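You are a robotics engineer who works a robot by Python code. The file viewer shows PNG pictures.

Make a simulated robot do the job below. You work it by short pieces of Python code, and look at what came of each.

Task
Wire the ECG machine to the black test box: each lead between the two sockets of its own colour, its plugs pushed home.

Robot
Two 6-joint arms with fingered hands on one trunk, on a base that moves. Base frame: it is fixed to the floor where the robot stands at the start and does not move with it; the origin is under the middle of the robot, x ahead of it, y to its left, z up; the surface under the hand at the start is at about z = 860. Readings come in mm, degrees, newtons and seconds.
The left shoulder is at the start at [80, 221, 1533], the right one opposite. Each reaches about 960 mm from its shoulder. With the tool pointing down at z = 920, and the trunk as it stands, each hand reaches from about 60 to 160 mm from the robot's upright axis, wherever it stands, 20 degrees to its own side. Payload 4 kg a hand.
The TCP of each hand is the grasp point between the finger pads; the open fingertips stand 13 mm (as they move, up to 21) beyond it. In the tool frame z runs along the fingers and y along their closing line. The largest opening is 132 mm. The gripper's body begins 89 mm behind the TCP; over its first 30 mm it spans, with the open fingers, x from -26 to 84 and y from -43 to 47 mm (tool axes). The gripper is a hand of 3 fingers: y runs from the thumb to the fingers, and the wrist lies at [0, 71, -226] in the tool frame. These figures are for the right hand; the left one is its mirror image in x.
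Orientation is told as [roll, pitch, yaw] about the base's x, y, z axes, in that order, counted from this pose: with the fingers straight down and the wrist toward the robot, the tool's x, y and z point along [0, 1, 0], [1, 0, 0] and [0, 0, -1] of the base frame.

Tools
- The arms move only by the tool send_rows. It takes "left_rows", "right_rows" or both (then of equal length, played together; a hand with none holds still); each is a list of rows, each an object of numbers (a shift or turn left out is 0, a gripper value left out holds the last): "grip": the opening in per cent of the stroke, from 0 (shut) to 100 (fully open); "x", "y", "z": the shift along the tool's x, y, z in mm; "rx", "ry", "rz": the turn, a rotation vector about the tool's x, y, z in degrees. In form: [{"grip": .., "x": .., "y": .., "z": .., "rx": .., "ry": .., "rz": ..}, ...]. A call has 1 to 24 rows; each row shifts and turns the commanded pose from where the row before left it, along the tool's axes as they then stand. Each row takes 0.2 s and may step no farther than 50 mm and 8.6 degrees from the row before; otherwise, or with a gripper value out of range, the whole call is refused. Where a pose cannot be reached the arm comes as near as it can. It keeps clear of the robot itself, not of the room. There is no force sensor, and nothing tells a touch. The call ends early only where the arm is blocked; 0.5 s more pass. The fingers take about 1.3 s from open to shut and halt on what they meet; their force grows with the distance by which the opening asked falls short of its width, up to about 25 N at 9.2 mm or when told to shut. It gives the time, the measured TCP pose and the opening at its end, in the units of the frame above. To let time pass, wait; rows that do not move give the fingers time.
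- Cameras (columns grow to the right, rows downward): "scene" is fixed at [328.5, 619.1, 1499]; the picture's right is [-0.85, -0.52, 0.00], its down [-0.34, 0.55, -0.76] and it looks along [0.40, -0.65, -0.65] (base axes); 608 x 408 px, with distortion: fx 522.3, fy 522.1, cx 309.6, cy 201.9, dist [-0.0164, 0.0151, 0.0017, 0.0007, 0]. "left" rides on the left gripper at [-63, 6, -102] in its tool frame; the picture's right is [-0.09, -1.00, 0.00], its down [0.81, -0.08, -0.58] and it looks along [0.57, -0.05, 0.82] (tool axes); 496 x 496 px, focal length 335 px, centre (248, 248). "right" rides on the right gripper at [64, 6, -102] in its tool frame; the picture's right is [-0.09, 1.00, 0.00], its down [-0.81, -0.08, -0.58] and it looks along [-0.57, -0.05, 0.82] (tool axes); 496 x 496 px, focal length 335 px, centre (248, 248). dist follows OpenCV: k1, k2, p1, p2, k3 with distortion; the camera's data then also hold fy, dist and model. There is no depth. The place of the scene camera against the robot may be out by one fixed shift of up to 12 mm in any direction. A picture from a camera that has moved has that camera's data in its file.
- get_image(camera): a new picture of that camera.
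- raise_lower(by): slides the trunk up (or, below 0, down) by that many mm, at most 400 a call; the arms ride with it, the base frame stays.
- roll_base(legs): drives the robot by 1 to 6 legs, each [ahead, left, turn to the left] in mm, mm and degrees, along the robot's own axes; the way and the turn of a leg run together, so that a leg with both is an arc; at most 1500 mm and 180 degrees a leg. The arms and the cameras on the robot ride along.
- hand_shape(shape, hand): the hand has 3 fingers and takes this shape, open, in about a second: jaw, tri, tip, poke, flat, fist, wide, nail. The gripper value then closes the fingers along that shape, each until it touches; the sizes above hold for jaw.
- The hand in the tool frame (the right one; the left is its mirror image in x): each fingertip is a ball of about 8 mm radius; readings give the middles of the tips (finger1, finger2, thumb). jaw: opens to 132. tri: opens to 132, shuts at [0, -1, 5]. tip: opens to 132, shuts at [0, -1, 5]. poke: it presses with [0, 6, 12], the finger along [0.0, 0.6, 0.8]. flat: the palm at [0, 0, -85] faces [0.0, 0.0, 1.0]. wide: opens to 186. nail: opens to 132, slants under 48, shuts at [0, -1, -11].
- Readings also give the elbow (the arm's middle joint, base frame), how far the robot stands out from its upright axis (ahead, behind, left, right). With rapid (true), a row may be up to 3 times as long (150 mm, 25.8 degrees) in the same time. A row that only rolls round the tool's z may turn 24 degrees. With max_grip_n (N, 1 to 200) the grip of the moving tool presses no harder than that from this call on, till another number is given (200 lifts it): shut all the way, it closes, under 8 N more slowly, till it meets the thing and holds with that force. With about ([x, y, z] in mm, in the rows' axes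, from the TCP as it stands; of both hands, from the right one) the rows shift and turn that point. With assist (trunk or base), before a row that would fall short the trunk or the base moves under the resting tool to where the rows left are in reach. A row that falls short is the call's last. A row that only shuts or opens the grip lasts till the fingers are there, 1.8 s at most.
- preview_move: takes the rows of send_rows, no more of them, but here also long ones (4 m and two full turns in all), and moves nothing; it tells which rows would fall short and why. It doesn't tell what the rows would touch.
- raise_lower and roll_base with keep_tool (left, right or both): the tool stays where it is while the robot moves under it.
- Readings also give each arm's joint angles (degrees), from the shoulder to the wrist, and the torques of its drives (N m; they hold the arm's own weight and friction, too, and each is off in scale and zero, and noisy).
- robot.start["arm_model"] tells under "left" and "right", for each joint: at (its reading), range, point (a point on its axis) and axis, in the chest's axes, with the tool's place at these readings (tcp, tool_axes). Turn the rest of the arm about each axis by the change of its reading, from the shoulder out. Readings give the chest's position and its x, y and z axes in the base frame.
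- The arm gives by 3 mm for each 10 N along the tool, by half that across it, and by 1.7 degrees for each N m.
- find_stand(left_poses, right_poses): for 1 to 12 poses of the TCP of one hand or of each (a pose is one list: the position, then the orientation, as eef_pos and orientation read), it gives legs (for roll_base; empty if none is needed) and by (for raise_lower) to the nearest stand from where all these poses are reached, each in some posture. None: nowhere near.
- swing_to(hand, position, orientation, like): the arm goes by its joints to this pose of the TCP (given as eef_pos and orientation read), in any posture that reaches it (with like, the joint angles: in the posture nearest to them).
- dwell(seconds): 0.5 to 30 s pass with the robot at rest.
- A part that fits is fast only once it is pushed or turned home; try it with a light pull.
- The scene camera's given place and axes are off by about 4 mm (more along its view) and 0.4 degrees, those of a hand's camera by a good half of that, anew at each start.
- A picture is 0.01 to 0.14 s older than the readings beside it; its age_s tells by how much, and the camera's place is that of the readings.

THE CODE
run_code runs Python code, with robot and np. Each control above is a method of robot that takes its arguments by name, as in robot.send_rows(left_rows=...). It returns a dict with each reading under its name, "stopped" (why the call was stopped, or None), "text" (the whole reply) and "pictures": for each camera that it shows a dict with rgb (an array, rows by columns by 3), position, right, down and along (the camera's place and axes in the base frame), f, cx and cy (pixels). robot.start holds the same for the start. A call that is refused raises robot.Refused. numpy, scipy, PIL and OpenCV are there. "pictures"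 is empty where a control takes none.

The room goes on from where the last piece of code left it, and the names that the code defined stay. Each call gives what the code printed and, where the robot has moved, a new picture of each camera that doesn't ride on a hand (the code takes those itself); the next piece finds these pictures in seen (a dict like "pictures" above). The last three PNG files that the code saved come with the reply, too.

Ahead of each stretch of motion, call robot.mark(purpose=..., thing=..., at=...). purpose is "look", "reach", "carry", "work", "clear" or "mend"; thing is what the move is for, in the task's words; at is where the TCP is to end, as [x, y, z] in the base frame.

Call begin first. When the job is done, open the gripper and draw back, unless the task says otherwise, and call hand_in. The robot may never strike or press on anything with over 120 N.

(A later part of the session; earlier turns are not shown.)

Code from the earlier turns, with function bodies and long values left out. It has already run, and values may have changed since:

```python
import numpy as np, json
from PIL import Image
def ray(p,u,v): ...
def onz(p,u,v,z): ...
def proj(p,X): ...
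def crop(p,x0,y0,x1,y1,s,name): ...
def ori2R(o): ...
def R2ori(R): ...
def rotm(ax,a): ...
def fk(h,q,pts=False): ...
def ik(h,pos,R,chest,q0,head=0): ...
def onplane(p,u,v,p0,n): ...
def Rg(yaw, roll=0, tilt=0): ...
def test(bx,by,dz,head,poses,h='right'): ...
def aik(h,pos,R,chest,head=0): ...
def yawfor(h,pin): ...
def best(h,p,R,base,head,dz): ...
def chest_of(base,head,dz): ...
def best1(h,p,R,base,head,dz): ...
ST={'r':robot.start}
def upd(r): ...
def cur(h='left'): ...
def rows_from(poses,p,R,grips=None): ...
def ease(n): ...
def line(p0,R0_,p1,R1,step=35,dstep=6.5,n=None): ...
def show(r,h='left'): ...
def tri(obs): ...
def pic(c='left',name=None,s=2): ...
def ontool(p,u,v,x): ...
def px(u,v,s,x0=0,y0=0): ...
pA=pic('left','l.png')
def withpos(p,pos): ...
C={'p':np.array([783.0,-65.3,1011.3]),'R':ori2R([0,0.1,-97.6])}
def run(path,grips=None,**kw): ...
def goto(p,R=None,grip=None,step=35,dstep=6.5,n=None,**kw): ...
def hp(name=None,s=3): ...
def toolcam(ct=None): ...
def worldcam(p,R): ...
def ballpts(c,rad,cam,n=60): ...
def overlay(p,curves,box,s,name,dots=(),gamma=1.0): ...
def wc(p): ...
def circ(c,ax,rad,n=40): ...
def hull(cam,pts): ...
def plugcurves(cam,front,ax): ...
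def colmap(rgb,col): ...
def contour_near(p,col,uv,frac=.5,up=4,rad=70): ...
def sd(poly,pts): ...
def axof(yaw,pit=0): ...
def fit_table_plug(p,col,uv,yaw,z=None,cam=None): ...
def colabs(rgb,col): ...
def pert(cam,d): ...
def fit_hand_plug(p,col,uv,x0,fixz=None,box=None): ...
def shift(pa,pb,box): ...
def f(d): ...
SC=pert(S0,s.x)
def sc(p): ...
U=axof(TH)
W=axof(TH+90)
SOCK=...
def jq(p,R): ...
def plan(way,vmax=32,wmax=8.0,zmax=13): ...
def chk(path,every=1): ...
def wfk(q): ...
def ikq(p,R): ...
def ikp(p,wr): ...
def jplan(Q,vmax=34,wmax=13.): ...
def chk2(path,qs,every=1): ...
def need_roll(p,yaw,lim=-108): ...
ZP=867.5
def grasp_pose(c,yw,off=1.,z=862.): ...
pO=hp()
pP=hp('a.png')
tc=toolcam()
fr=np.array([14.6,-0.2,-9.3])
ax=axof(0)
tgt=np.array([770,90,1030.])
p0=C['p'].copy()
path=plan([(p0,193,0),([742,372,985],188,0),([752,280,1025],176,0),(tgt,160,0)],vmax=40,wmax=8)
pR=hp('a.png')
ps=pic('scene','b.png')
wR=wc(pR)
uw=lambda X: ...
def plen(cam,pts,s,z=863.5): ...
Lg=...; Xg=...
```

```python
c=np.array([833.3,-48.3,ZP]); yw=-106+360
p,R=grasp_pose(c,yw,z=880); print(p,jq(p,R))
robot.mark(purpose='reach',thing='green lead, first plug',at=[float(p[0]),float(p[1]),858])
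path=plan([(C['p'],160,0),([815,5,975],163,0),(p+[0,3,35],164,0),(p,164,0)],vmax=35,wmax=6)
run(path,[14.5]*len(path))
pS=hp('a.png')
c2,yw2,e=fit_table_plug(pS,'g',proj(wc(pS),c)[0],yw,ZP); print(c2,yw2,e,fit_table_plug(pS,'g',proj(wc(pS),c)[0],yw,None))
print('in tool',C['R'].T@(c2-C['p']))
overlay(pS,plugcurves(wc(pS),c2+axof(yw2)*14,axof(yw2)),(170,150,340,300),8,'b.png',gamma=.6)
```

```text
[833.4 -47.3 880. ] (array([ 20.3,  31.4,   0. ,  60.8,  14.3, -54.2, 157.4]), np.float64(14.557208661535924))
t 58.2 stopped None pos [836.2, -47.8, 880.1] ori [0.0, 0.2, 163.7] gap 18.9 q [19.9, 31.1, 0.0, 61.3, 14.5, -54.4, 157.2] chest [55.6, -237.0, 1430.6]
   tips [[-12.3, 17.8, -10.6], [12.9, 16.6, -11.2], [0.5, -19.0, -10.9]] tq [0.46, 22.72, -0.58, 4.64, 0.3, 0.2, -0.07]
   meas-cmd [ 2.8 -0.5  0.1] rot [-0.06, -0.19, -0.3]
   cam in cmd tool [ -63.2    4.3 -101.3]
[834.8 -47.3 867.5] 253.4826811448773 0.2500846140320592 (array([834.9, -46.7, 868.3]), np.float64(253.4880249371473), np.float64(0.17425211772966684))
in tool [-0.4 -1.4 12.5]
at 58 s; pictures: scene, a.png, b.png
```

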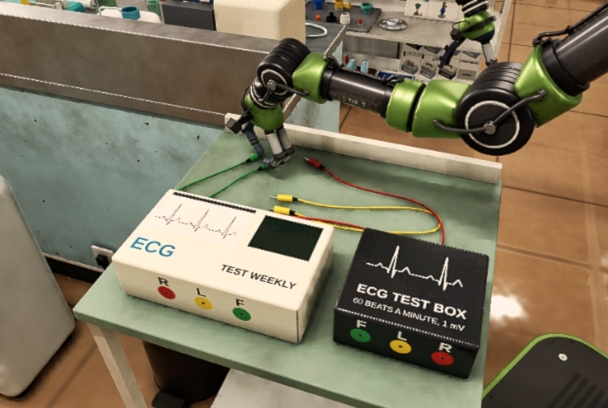

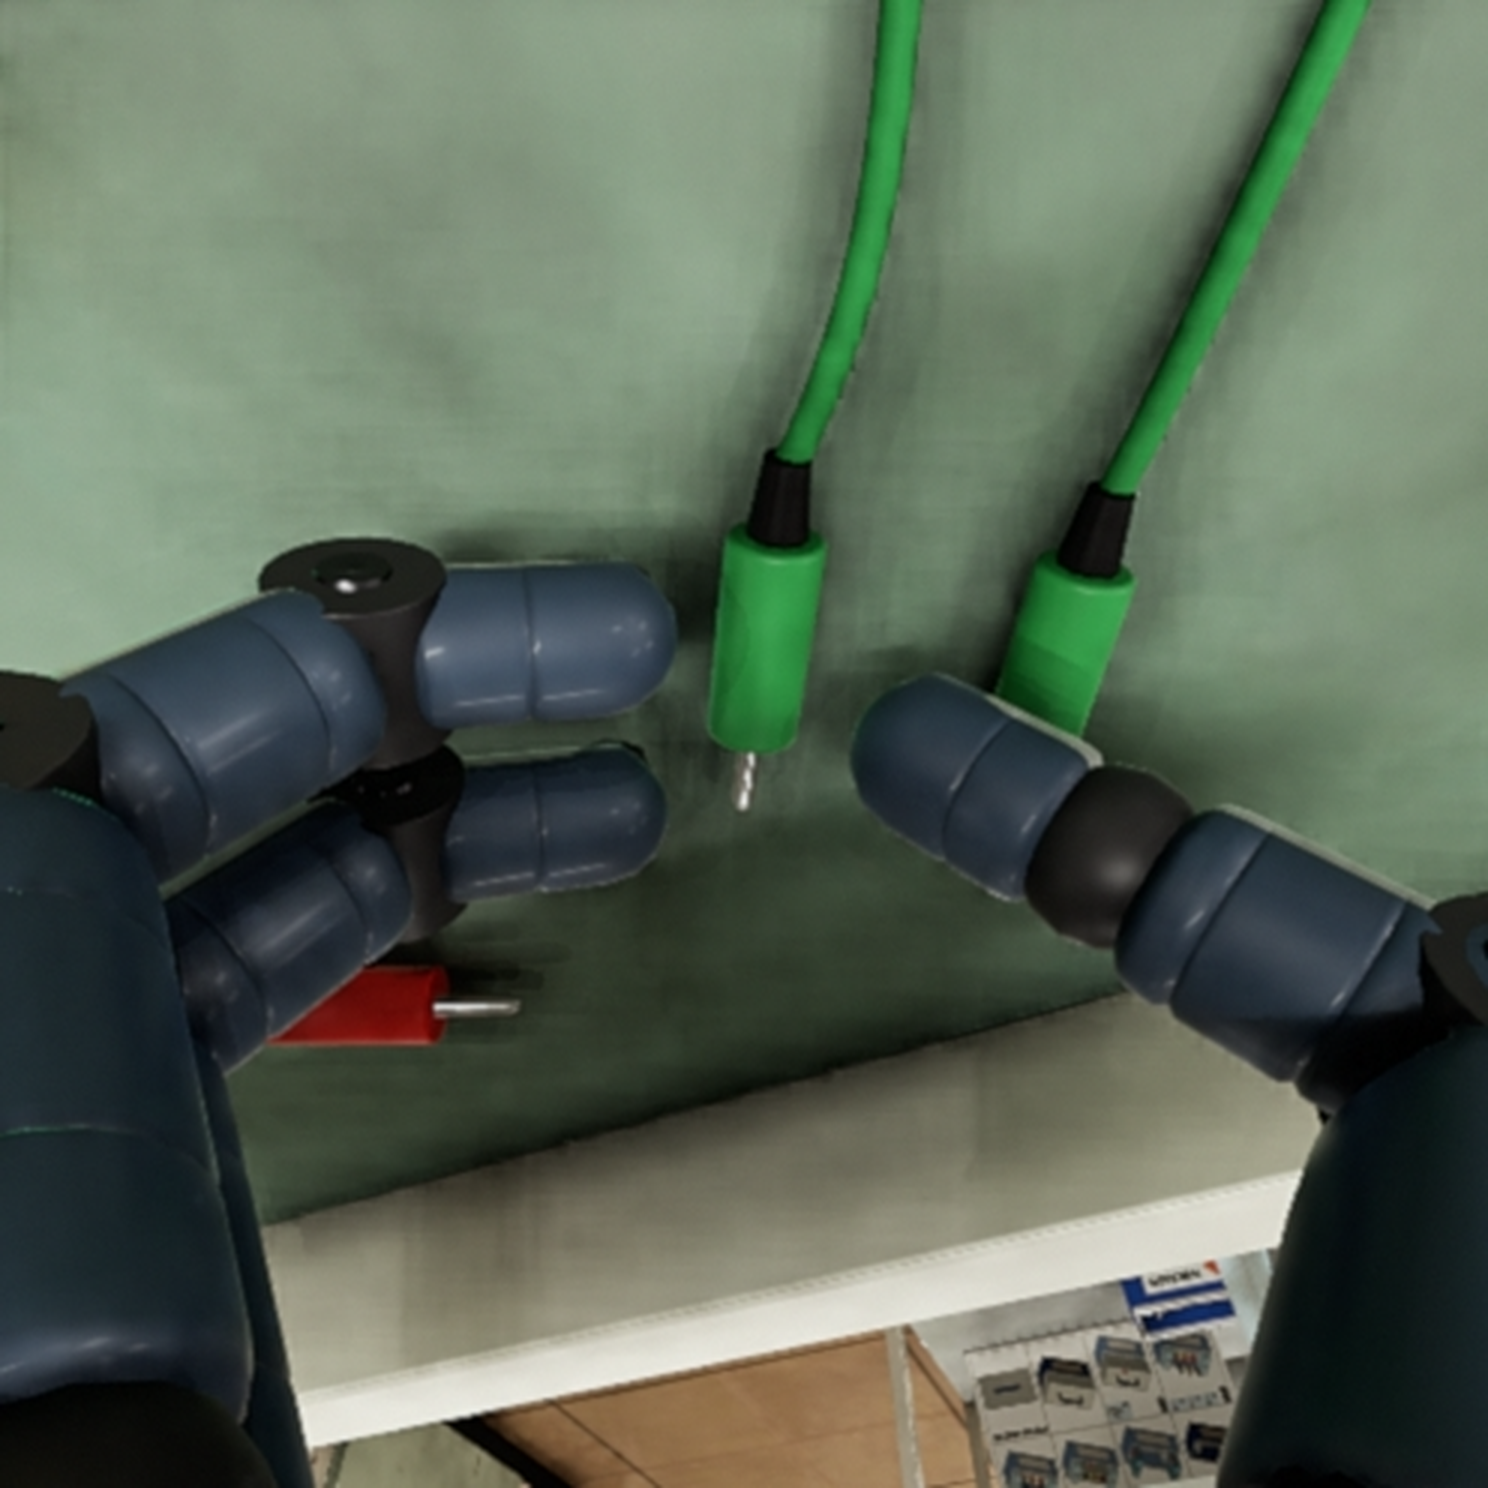

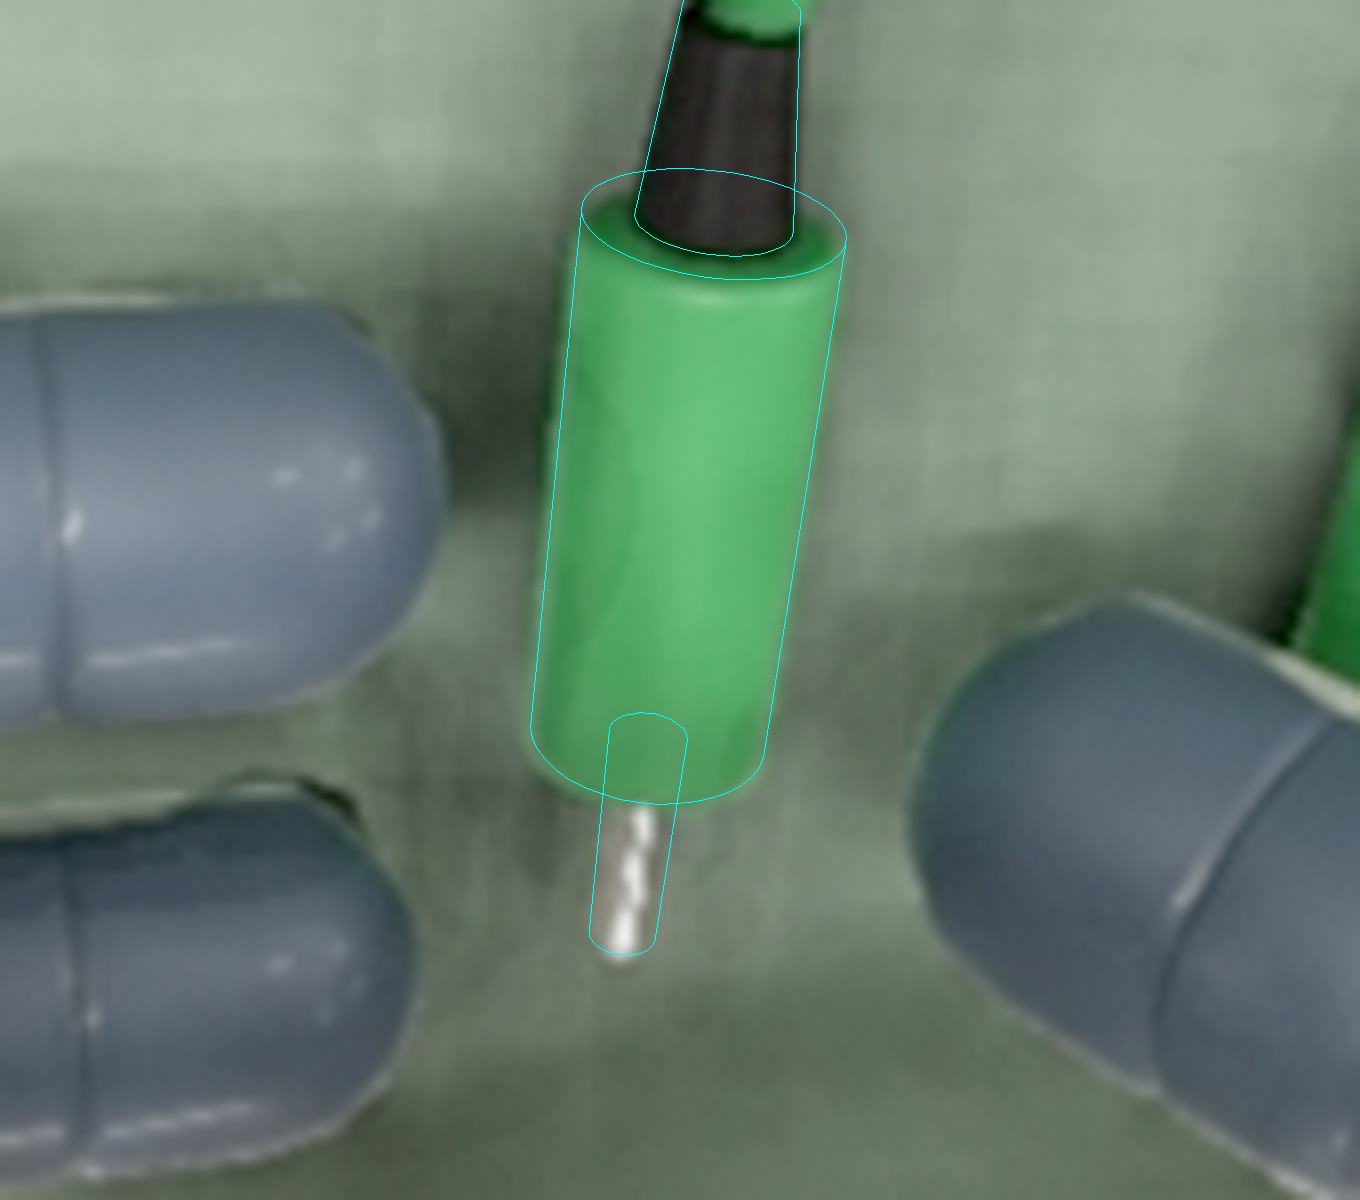

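```python
def grasp_pose(c,yw,off=0.,z=862.):
    R=Rg(yw-90); p=c-axof(yw)*off+R[:,1]*0.7; p[2]=z; return p,R
p,R=grasp_pose(c2,yw2,off=0.3,z=855.5)
goto(p,R,n=4)
run([(C['p'],C['R'])],[0],max_grip_n=5)
pT=hp()
robot.mark(purpose='carry',thing='green lead, first plug to the ECG F socket',at=(SOCK['eF']+W*45).tolist())
p0=C['p'].copy()
run([(p0+[0,0,z],C['R']) for z in (6,14,22)])
seq=[hp()]; ts=[ST['r']['t']]
for i in range(3):
    r=upd(robot.dwell(seconds=1.5)); seq.append(hp()); ts.append(r['t']); print(r['t'],r['left_finger_gap'])
for q,t in zip(seq,ts): print(t,'tail',shift(pT,q,(250,172,278,222)).round(2).tolist(),'front',shift(pT,q,(238,278,266,296)).round(2).tolist(),'thumb',shift(pT,q,(268,240,300,270)).round(2).tolist())
def strip(pics,name,box=(210,165,310,315),s=5,gamma=.6):
    ims=[Image.fromarray((255*(q['rgb']/255.)**gamma).astype(np.uint8)).crop(box) for q in pics]; w,h=ims[0].size
    out=Image.new('RGB',(w*s*len(ims),h*s))
    for i,im in enumerate(ims): out.paste(im.resize((w*s,h*s),Image.BICUBIC),(i*w*s,0))
    out.save(name)
strip([pT,seq[0],seq[-1]],'a.png')
```

```text
t 59.4 stopped None pos [836.9, -48.4, 858.9] ori [-0.1, 0.3, 163.7] gap 19.2 q [20.0, 31.9, 0.0, 56.4, 15.4, -50.3, 155.7] chest [54.9, -237.1, 1430.7]
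   tips [[-12.3, 17.8, -10.6], [12.9, 16.6, -11.2], [0.3, -17.6, -12.2]] tq [-0.46, 19.82, -0.31, 4.19, 0.25, -0.21, -0.08]
   meas-cmd [ 2.7 -1.6  3.4] rot [0.01, -0.32, 0.22]
t 60.7 stopped None pos [836.7, -48.8, 858.1] ori [0.0, 0.2, 163.6] gap 10.4 q [19.9, 31.8, 0.0, 56.4, 15.4, -50.3, 155.7] chest [55.3, -237.1, 1430.6]
   tips [[-11.8, 13.0, -10.8], [12.6, 12.7, -11.3], [-0.4, -12.4, -13.2]] tq [-0.07, 20.78, -0.55, 4.38, 0.07, -0.14, -0.1]
   meas-cmd [ 2.5 -2.   2.6] rot [-0.06, -0.19, 0.12]
   cam in cmd tool [ -62.3    4.6 -104.4]
t 62.1 stopped None pos [835.3, -48.0, 878.7] ori [0.1, 0.2, 163.4] gap 10.4 q [20.0, 31.2, 0.0, 61.0, 14.9, -54.4, 156.5] chest [55.7, -237.0, 1430.6]
   tips [[-11.8, 13.0, -10.8], [12.6, 12.7, -11.3], [-0.4, -12.4, -13.2]] tq [0.82, 24.19, -0.02, 4.84, 0.29, 0.08, 0.01]
   meas-cmd [ 1.1 -1.2  1.2] rot [-0.15, -0.16, -0.08]
   cam in cmd tool [ -62.3    5.4 -101.9]
   cam in cmd tool [ -62.5    5.4 -101.9]
63.6 10.4
   cam in cmd tool [ -62.4    5.4 -101.9]
65.1 10.4
   cam in cmd tool [ -62.4    5.4 -101.9]
66.6 9.6
62.1 tail [0.13, -0.09] front [0.05, -0.13] thumb [0.06, -0.21]
63.6 tail [0.07, -0.19] front [0.11, -0.13] thumb [0.09, -0.31]
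65.1 tail [0.06, -0.18] front [0.11, -0.13] thumb [0.04, -0.32]
66.6 tail [-0.0, -1.1] front [-0.02, -1.37] thumb [0.71, -2.28]
at 67 s; pictures: scene, a.png
```

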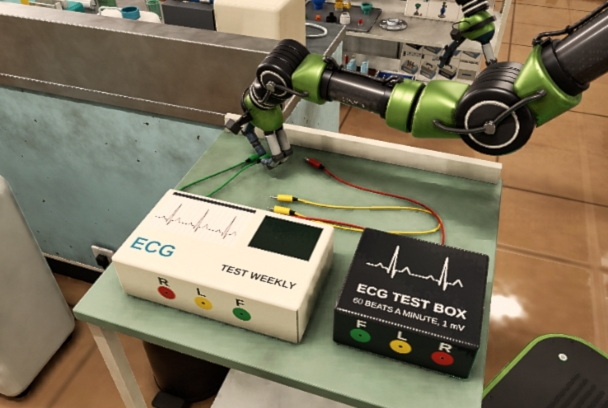

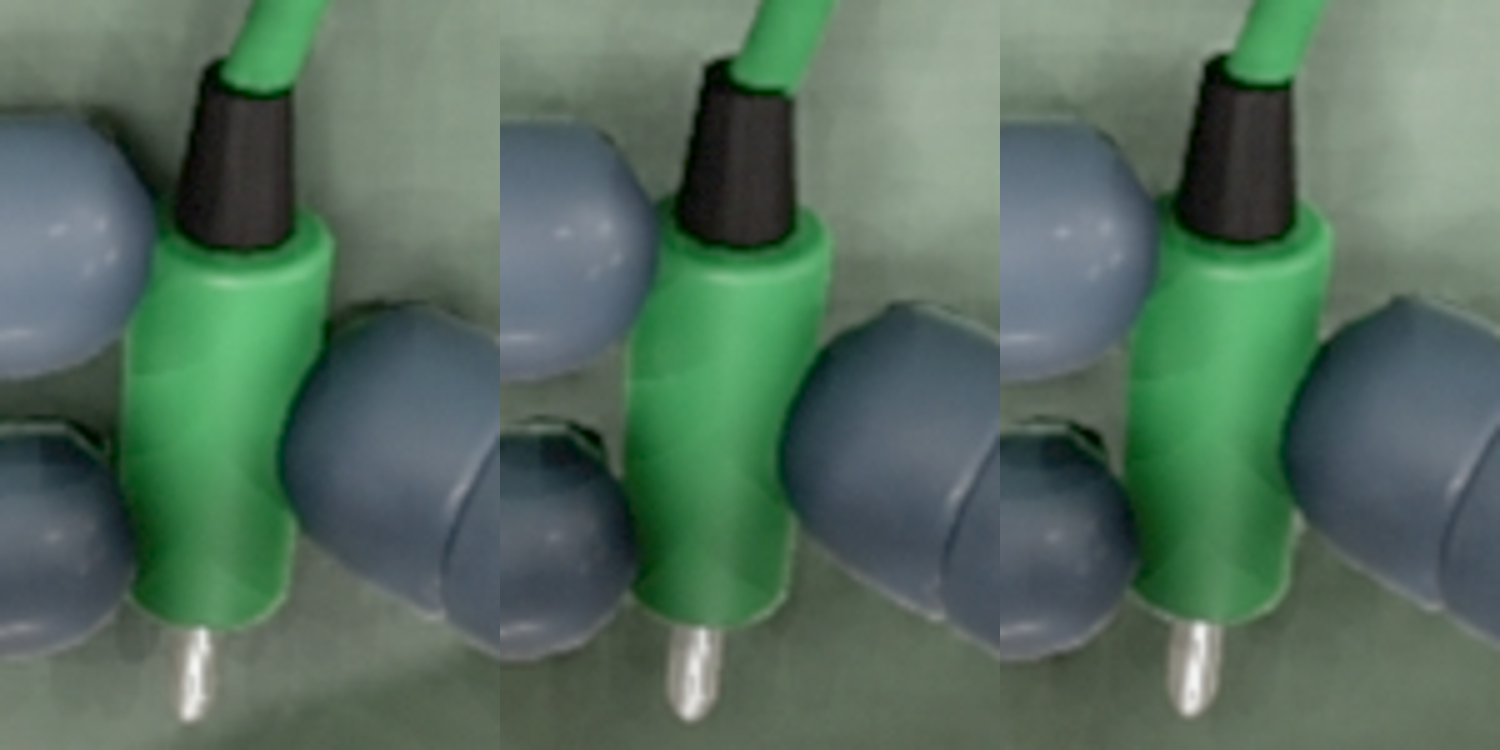

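```python
for i in range(6):
    r=upd(robot.dwell(seconds=1.0)); q=pic('left'); seq.append(q); ts.append(r['t'])
    print(r['t'],r['left_finger_gap'],r['left_fingertips'],'tail',shift(pT,q,(250,172,278,222)).round(2).tolist(),'front',shift(pT,q,(238,278,266,296)).round(2).tolist(),'thumb',shift(pT,q,(300,225,400,310)).round(2).tolist(),'f1',shift(pT,q,(140,182,235,245)).round(2).tolist(),'f2',shift(pT,q,(150,245,230,300)).round(2).tolist())
for q in seq[:4]: print('thumb',shift(pT,q,(300,225,400,310)).round(2).tolist(),'f1',shift(pT,q,(140,182,235,245)).round(2).tolist(),'f2',shift(pT,q,(150,245,230,300)).round(2).tolist())
strip([seq[2],seq[5],seq[-1]],'a.png')
```

```text
67.6 9.6 [[-11.8, 13.0, -10.8], [12.6, 12.7, -11.3], [-0.3, -13.4, -12.4]] tail [-0.04, -1.15] front [-0.0, -1.35] thumb [-0.85, -2.04] f1 [0.65, 0.56] f2 [-0.03, 0.06]
68.6 9.6 [[-11.8, 13.0, -10.8], [12.6, 12.7, -11.3], [-0.3, -13.4, -12.4]] tail [-0.03, -1.15] front [0.0, -1.37] thumb [-0.86, -2.04] f1 [0.64, 0.55] f2 [-0.04, 0.05]
69.6 9.5 [[-11.8, 13.0, -10.8], [12.3, 12.2, -10.4], [0.3, -12.8, -12.8]] tail [-0.28, -0.25] front [-1.03, -2.13] thumb [-1.16, -1.21] f1 [0.79, 0.47] f2 [-0.43, -1.0]
70.6 9.5 [[-11.8, 13.0, -10.8], [12.3, 12.2, -10.4], [0.3, -12.8, -12.8]] tail [-0.3, -0.19] front [-0.95, -2.12] thumb [-1.29, -1.05] f1 [0.76, 0.46] f2 [-0.48, -1.19]
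71.6 9.5 [[-11.8, 13.0, -10.8], [12.3, 12.2, -10.4], [0.3, -12.8, -12.8]] tail [-0.3, -0.19] front [-0.96, -2.12] thumb [-1.29, -1.05] f1 [0.76, 0.47] f2 [-0.51, -1.11]
72.6 9.0 [[-11.8, 13.0, -10.8], [11.8, 11.8, -11.3], [0.3, -12.8, -12.8]] tail [-0.46, -1.88] front [0.21, -1.06] thumb [-1.04, -1.12] f1 [1.19, -0.35] f2 [0.15, -0.26]
thumb [0.02, -0.34] f1 [0.79, 0.45] f2 [-0.07, 0.02]
thumb [0.03, -0.33] f1 [0.76, 0.46] f2 [-0.08, 0.06]
thumb [0.03, -0.34] f1 [0.78, 0.46] f2 [-0.08, 0.06]
thumb [-0.82, -2.0] f1 [0.66, 0.54] f2 [-0.03, 0.05]
at 73 s; pictures: scene, a.png
```

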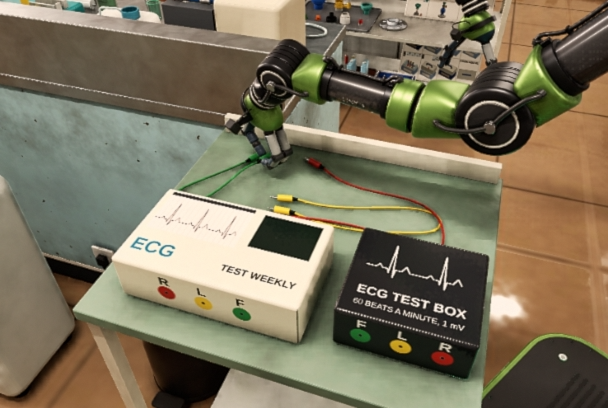

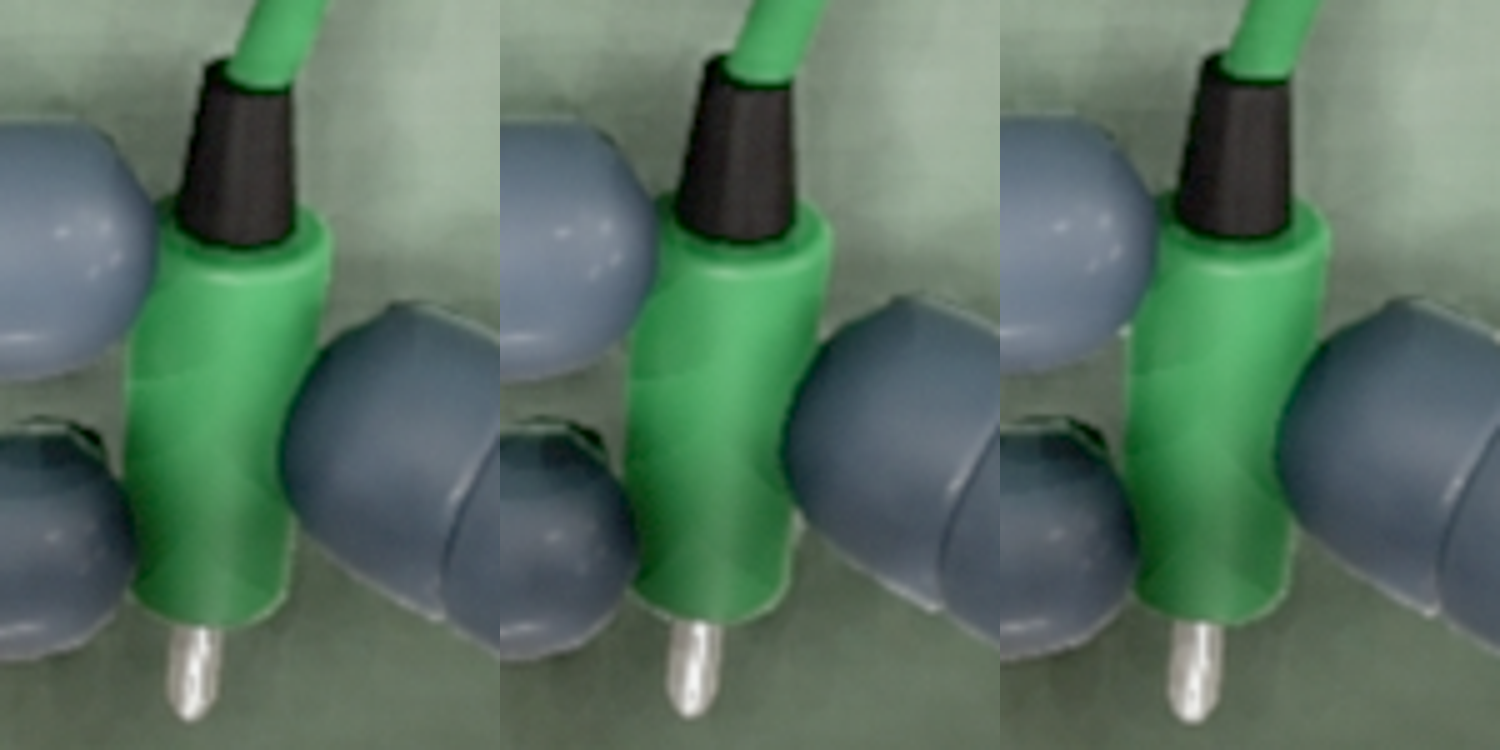

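```python
robot.mark(purpose='mend',thing='green lead, first plug: grip farther back',at=(C['p']+[0,0,-21]).tolist())
p0=C['p'].copy(); R=C['R']; pd=p0+[0,0,-19]; pb=pd-R[:,0]*8.5
run([(p0+[0,0,-8],R),(p0+[0,0,-16],R),(pd,R),(pd,R),(pd,R),(pd,R),((pd+pb)/2,R),(pb,R),(pb+[0,0,-2.5],R)],[None,None,None,None,14,14,14,14,14])
pU=hp()
c2,yw2,e=fit_table_plug(pU,'g',(250,250),yw2,ZP+(C['p'][2]-858.3)); print('in tool',C['R'].T@(c2-C['p']),yw2,e)
overlay(pU,plugcurves(wc(pU),c2+axof(yw2)*14,axof(yw2)),(170,165,340,335),7,'a.png',gamma=.6)
```

```text
t 75.3 stopped None pos [839.8, -40.2, 858.1] ori [0.0, 0.3, 163.1] gap 18.5 q [20.8, 32.6, 0.0, 55.2, 16.6, -50.2, 153.8] chest [56.3, -236.8, 1432.1]
   tips [[-12.1, 16.9, -10.1], [11.7, 16.3, -10.6], [-0.7, -18.4, -12.9]] tq [0.08, 21.71, -0.61, 4.5, 0.22, 0.03, -0.17]
   meas-cmd [ 3.2 -1.5  2.1] rot [-0.09, -0.29, -0.38]
   cam in cmd tool [ -63.9    3.6 -103.8]
in tool [ 9.3 -0.1 -9.2] 254.67808871266416 0.7498123439089062
at 75 s; pictures: scene, a.png
```

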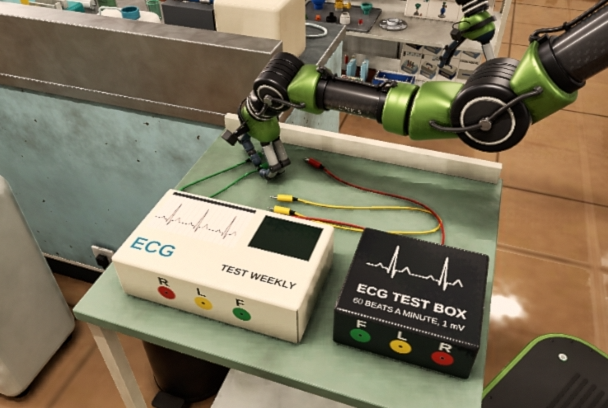

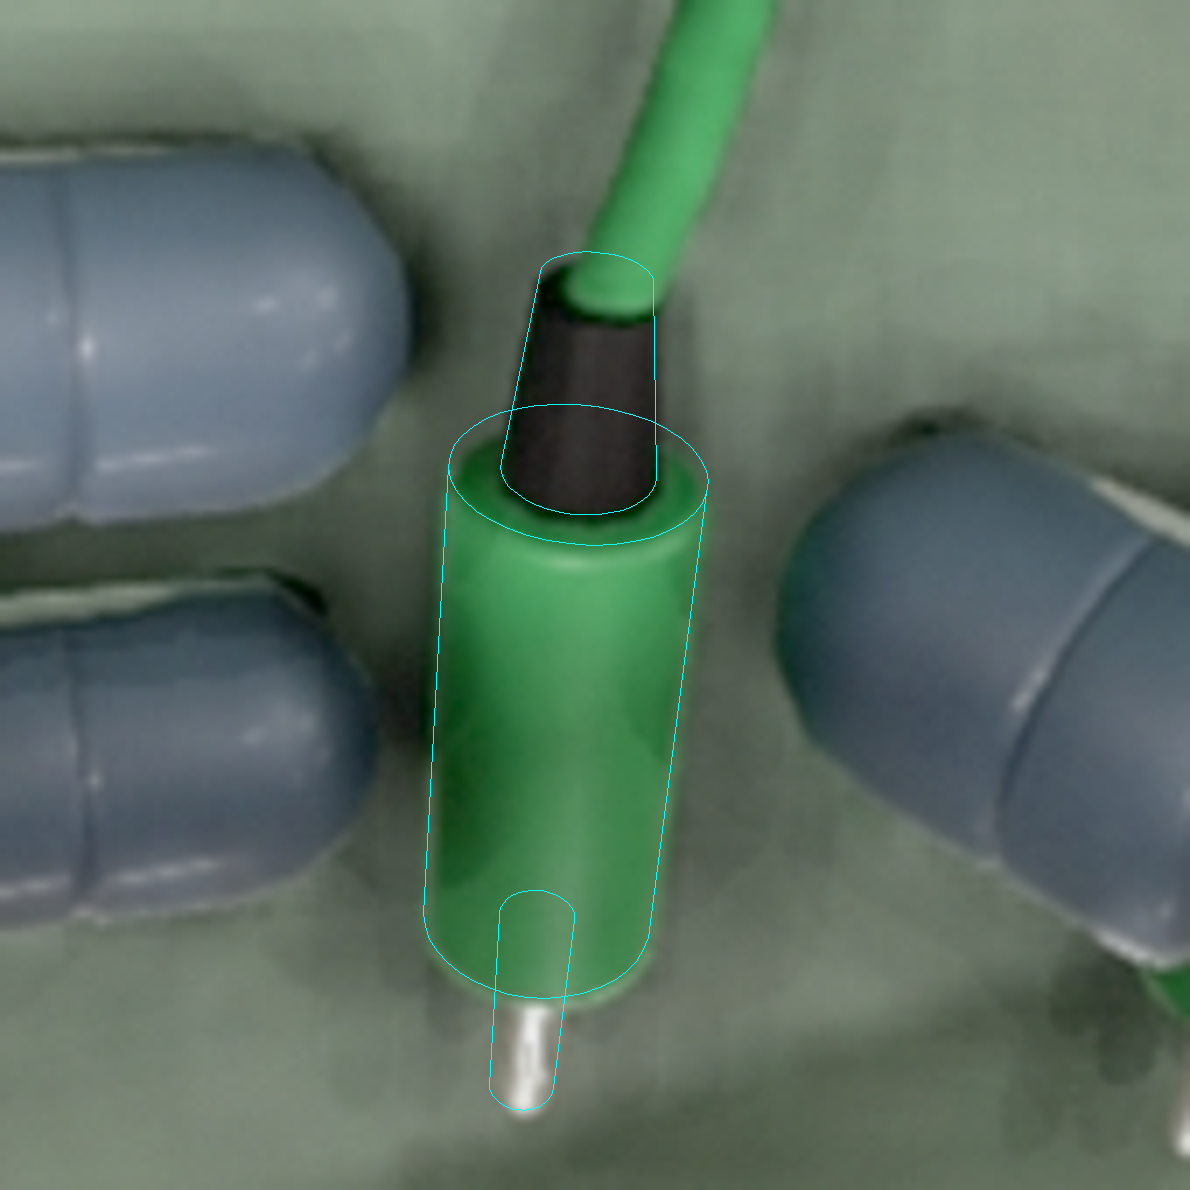

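```python
UW=lambda u,w,z: u*U+w*W+np.array([0,0,z])
pg=C['p']+C['R'][:,0]*1.0
hovF=SOCK['tF']+W*62+[0,0,1]
way=[(pg+[0,0,22],163.5,0),(UW(815,-205,950),164,0),(UW(832,-120,1105),166,0),(UW(830,20,1215),170,0),(UW(790,160,1262),176,0),(UW(725,238,1245),182,0),(UW(610,232,1110),187,0),(UW(530,200,970),190,0),(hovF,190,0)]
pathG=[(pg+[0,0,6],C['R']),(pg+[0,0,14],C['R']),(pg+[0,0,22],C['R'])]+plan(way,vmax=47,wmax=8); print(len(pathG),[round(jq(*x)[1]) for x in pathG])
print(max(np.linalg.norm(a[0]-b[0]) for a,b in zip(pathG,pathG[1:])))
run([(pg,C['R']),(pg,C['R'])],[None,0],max_grip_n=5)
pV=hp(); overlay(pV,[],(170,165,340,335),7,'a.png',gamma=.6)
```

```text
29 [17, 17, 16, 16, 15, 15, 14, 14, 15, 15, 16, 17, 18, 16, 15, 13, 12, 12, 10, 8, 9, 10, 12, 15, 18, 22, 28, 30, 30]
45.70706282923658
t 76.5 stopped None pos [839.6, -40.8, 858.3] ori [-0.2, 0.3, 163.3] gap 5.2 q [20.7, 32.6, 0.0, 55.3, 16.5, -50.3, 154.0] chest [56.4, -236.6, 1432.1]
   tips [[-11.6, 9.4, -9.8], [11.2, 10.8, -10.2], [0.4, -13.0, -12.2]] tq [0.55, 20.58, -0.12, 4.55, 0.02, -0.14, -0.05]
   meas-cmd [ 3.3 -1.2  2.3] rot [0.11, -0.34, -0.18]
   cam in cmd tool [ -64.2    3.4 -104.1]
at 77 s; pictures: scene, a.png
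```

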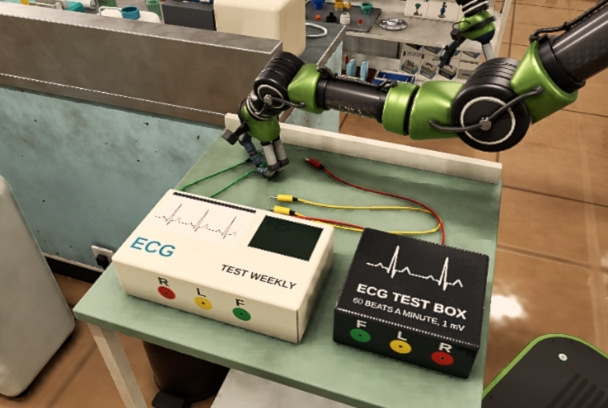

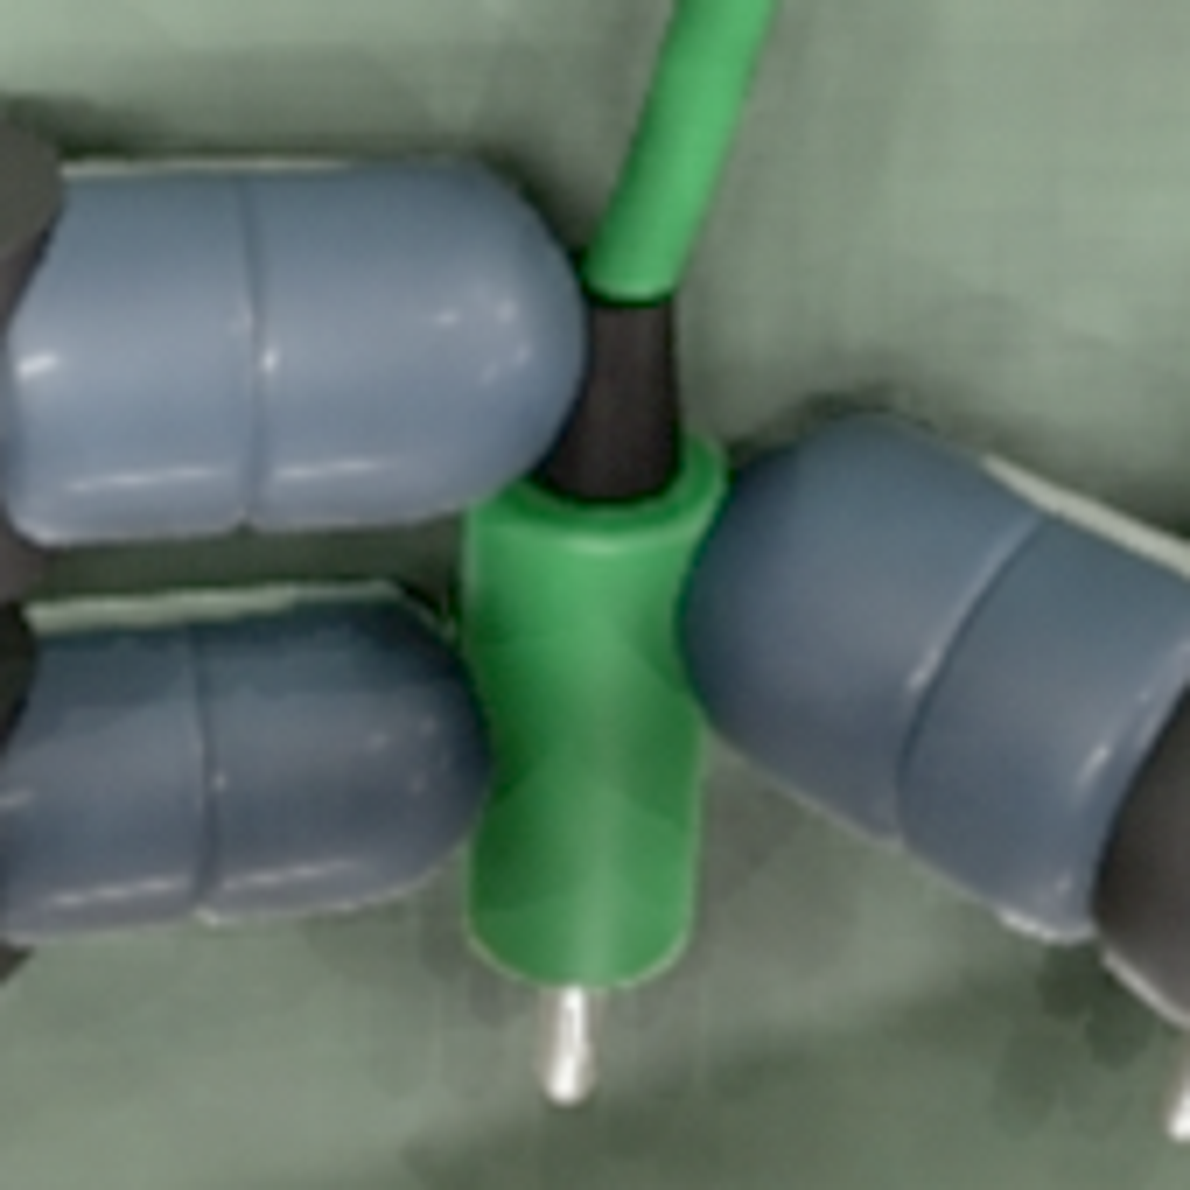

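```python
robot.mark(purpose='carry',thing='green lead, first plug to the test box F socket',at=hovF.tolist())
run(pathG[:18])
pW=pic('left'); psW=pic('scene')
if ST['r']['left_finger_gap']>2: run(pathG[18:])
pX=hp('a.png'); ps=pic('scene','b.png')
im=Image.new('RGB',(608+496,496)); im.paste(Image.fromarray(psW['rgb']),(0,0)); im.paste(Image.fromarray(pW['rgb']),(608,0)); im.save('c.png')
```

```text
t 81.4 stopped None pos [690.2, 372.5, 1256.7] ori [0.1, 0.3, 179.2] gap 0.0 q [63.0, 57.0, 0.0, 80.1, 28.9, -104.5, 149.6] chest [55.6, -234.5, 1432.5]
   tips [[-12.4, 3.0, -11.4], [12.1, 3.6, -11.2], [-0.1, -5.7, -13.2]] tq [0.64, 27.95, -0.89, 4.52, 0.34, 0.05, -0.02]
   meas-cmd [-1.3 -3.   0.7] rot [-0.1, -0.3, -0.18]
   cam in cmd tool [ -62.2    8.8 -102.1]
at 82 s; pictures: scene, a.png, b.png, c.png
```

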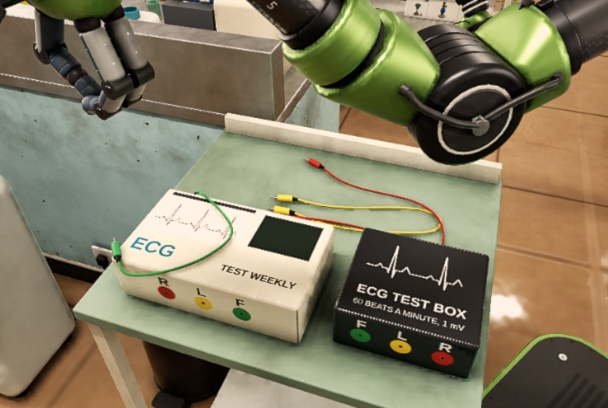

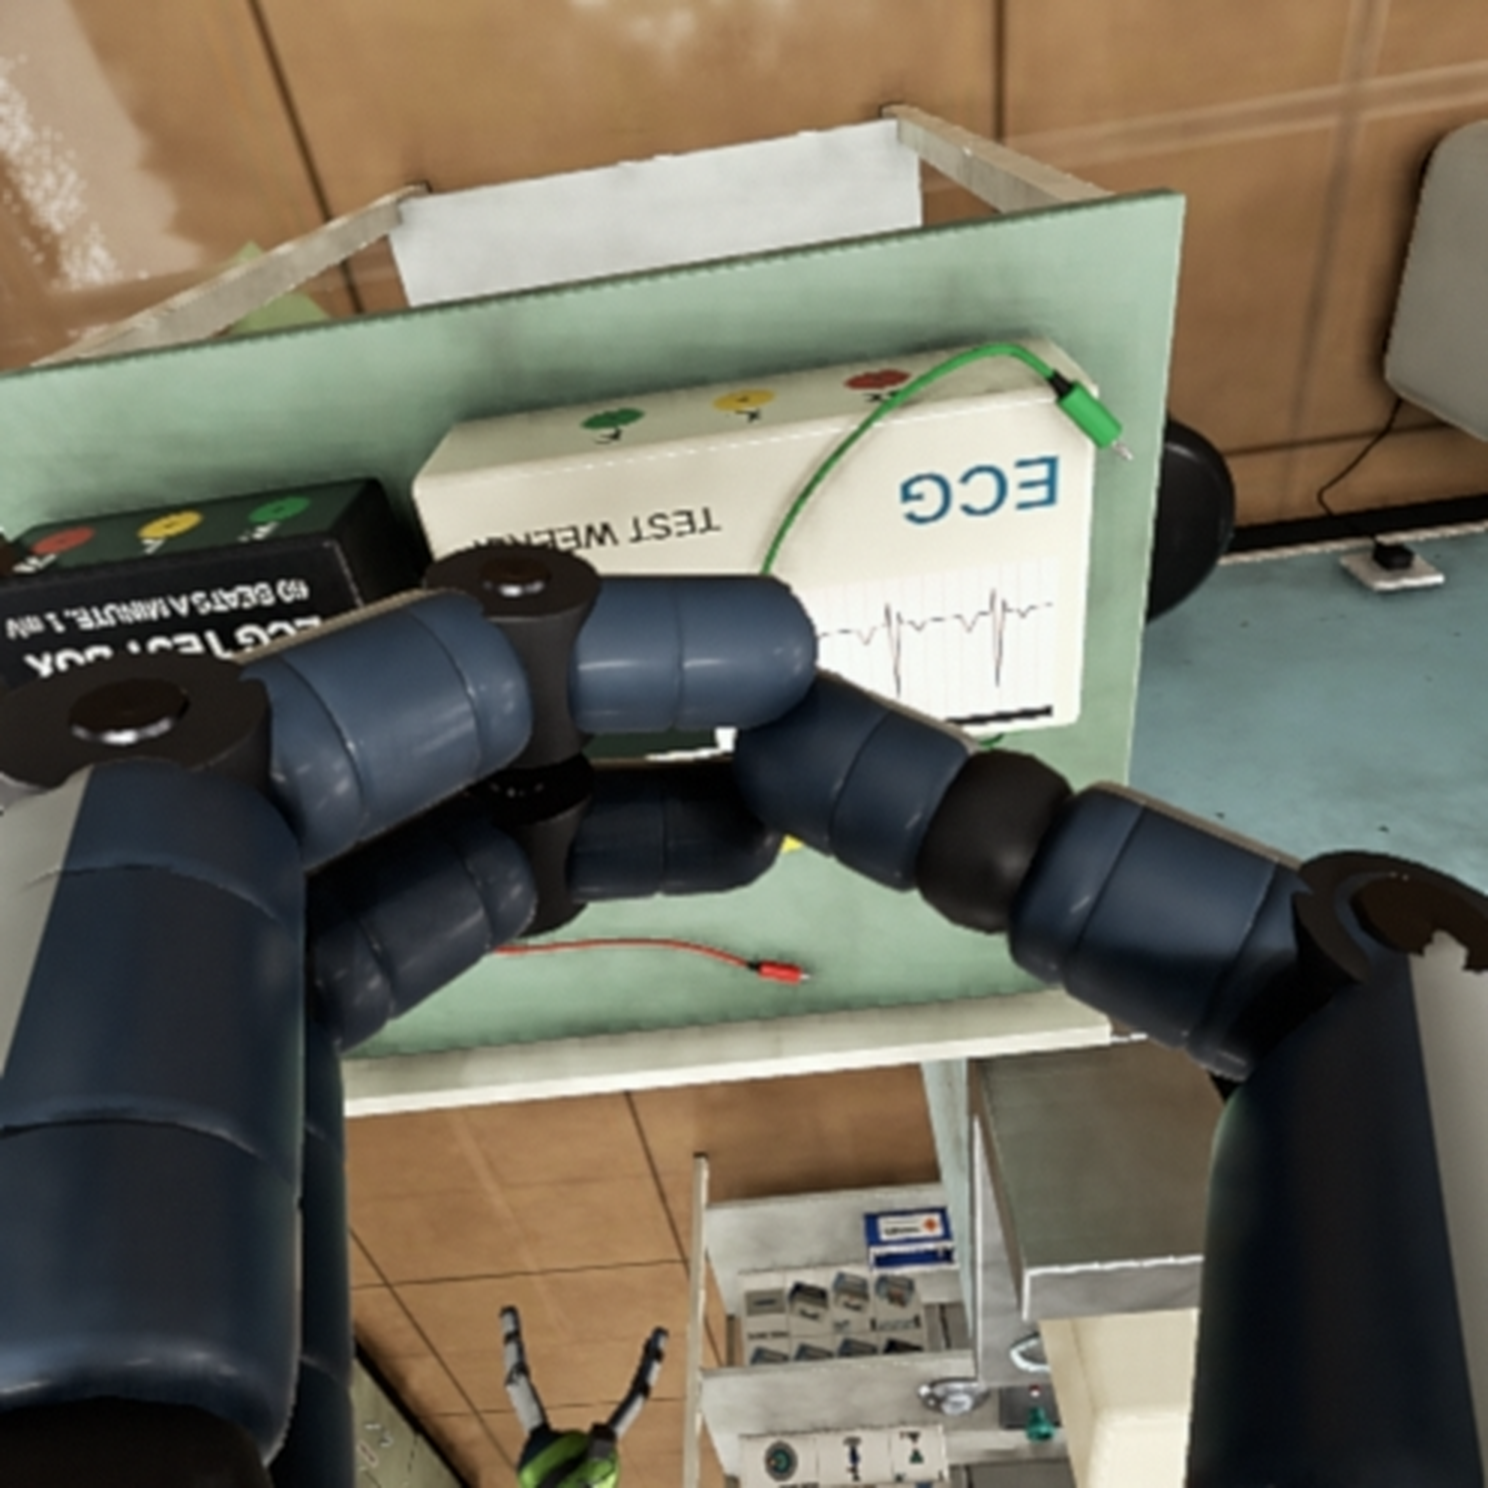

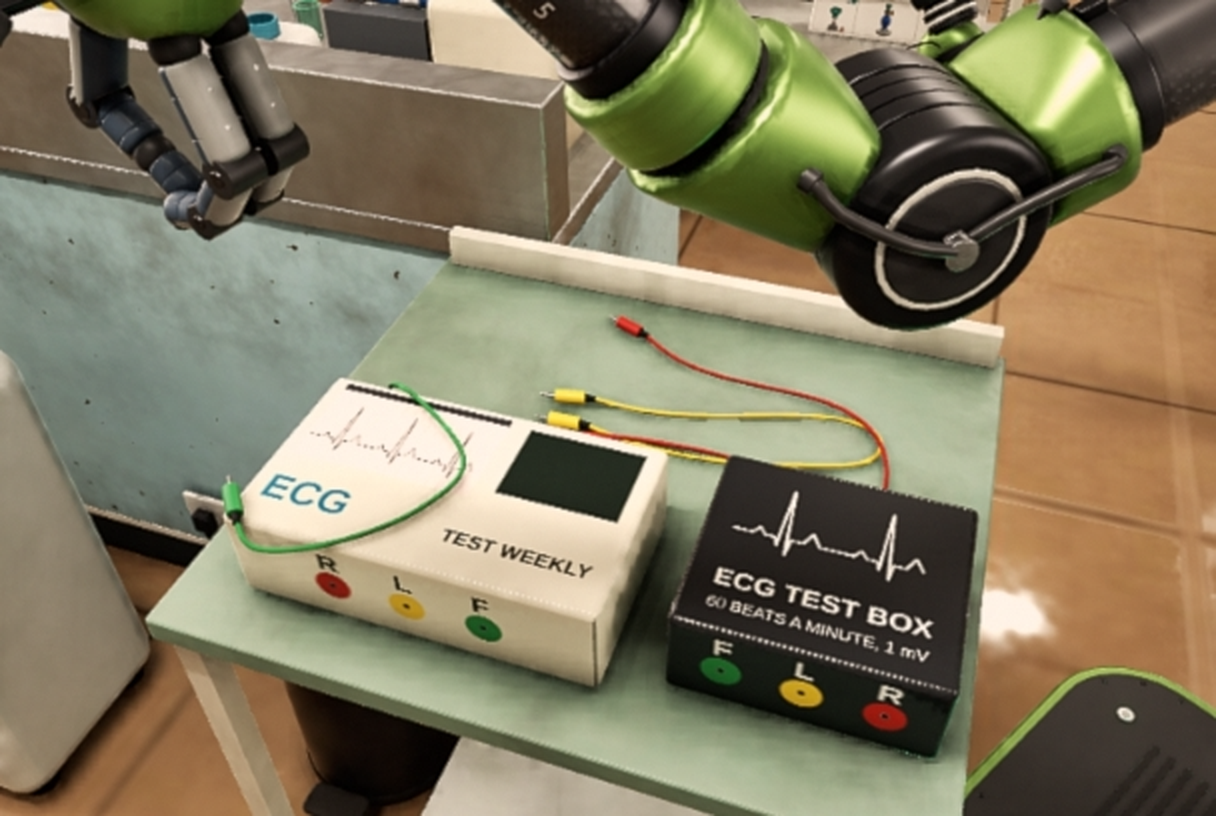

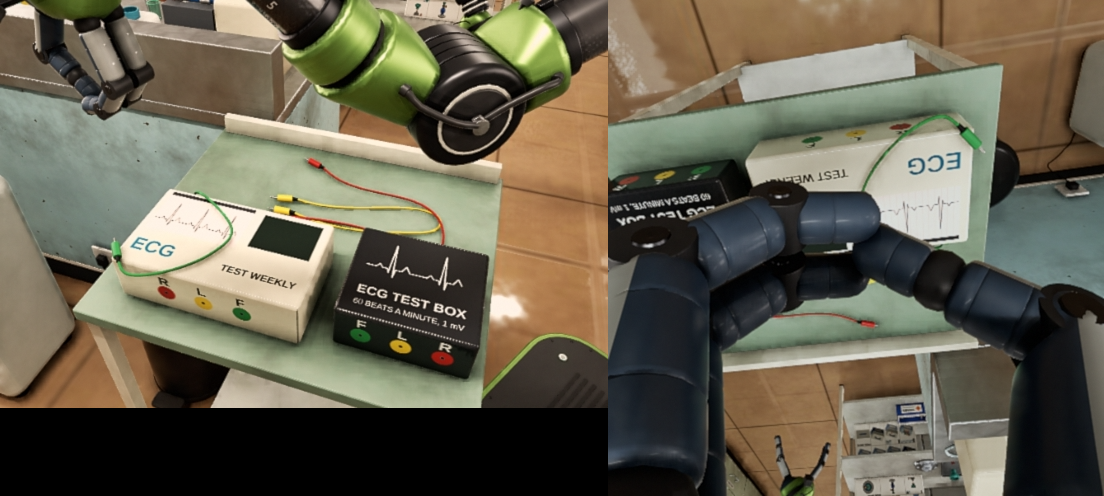

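```python
wX=wc(pX)
crop(pX,320,100,400,170,14,'a.png'); crop(ps,95,225,175,295,14,'b.png')
```

```text
at 82 s; pictures: a.png, b.png
```

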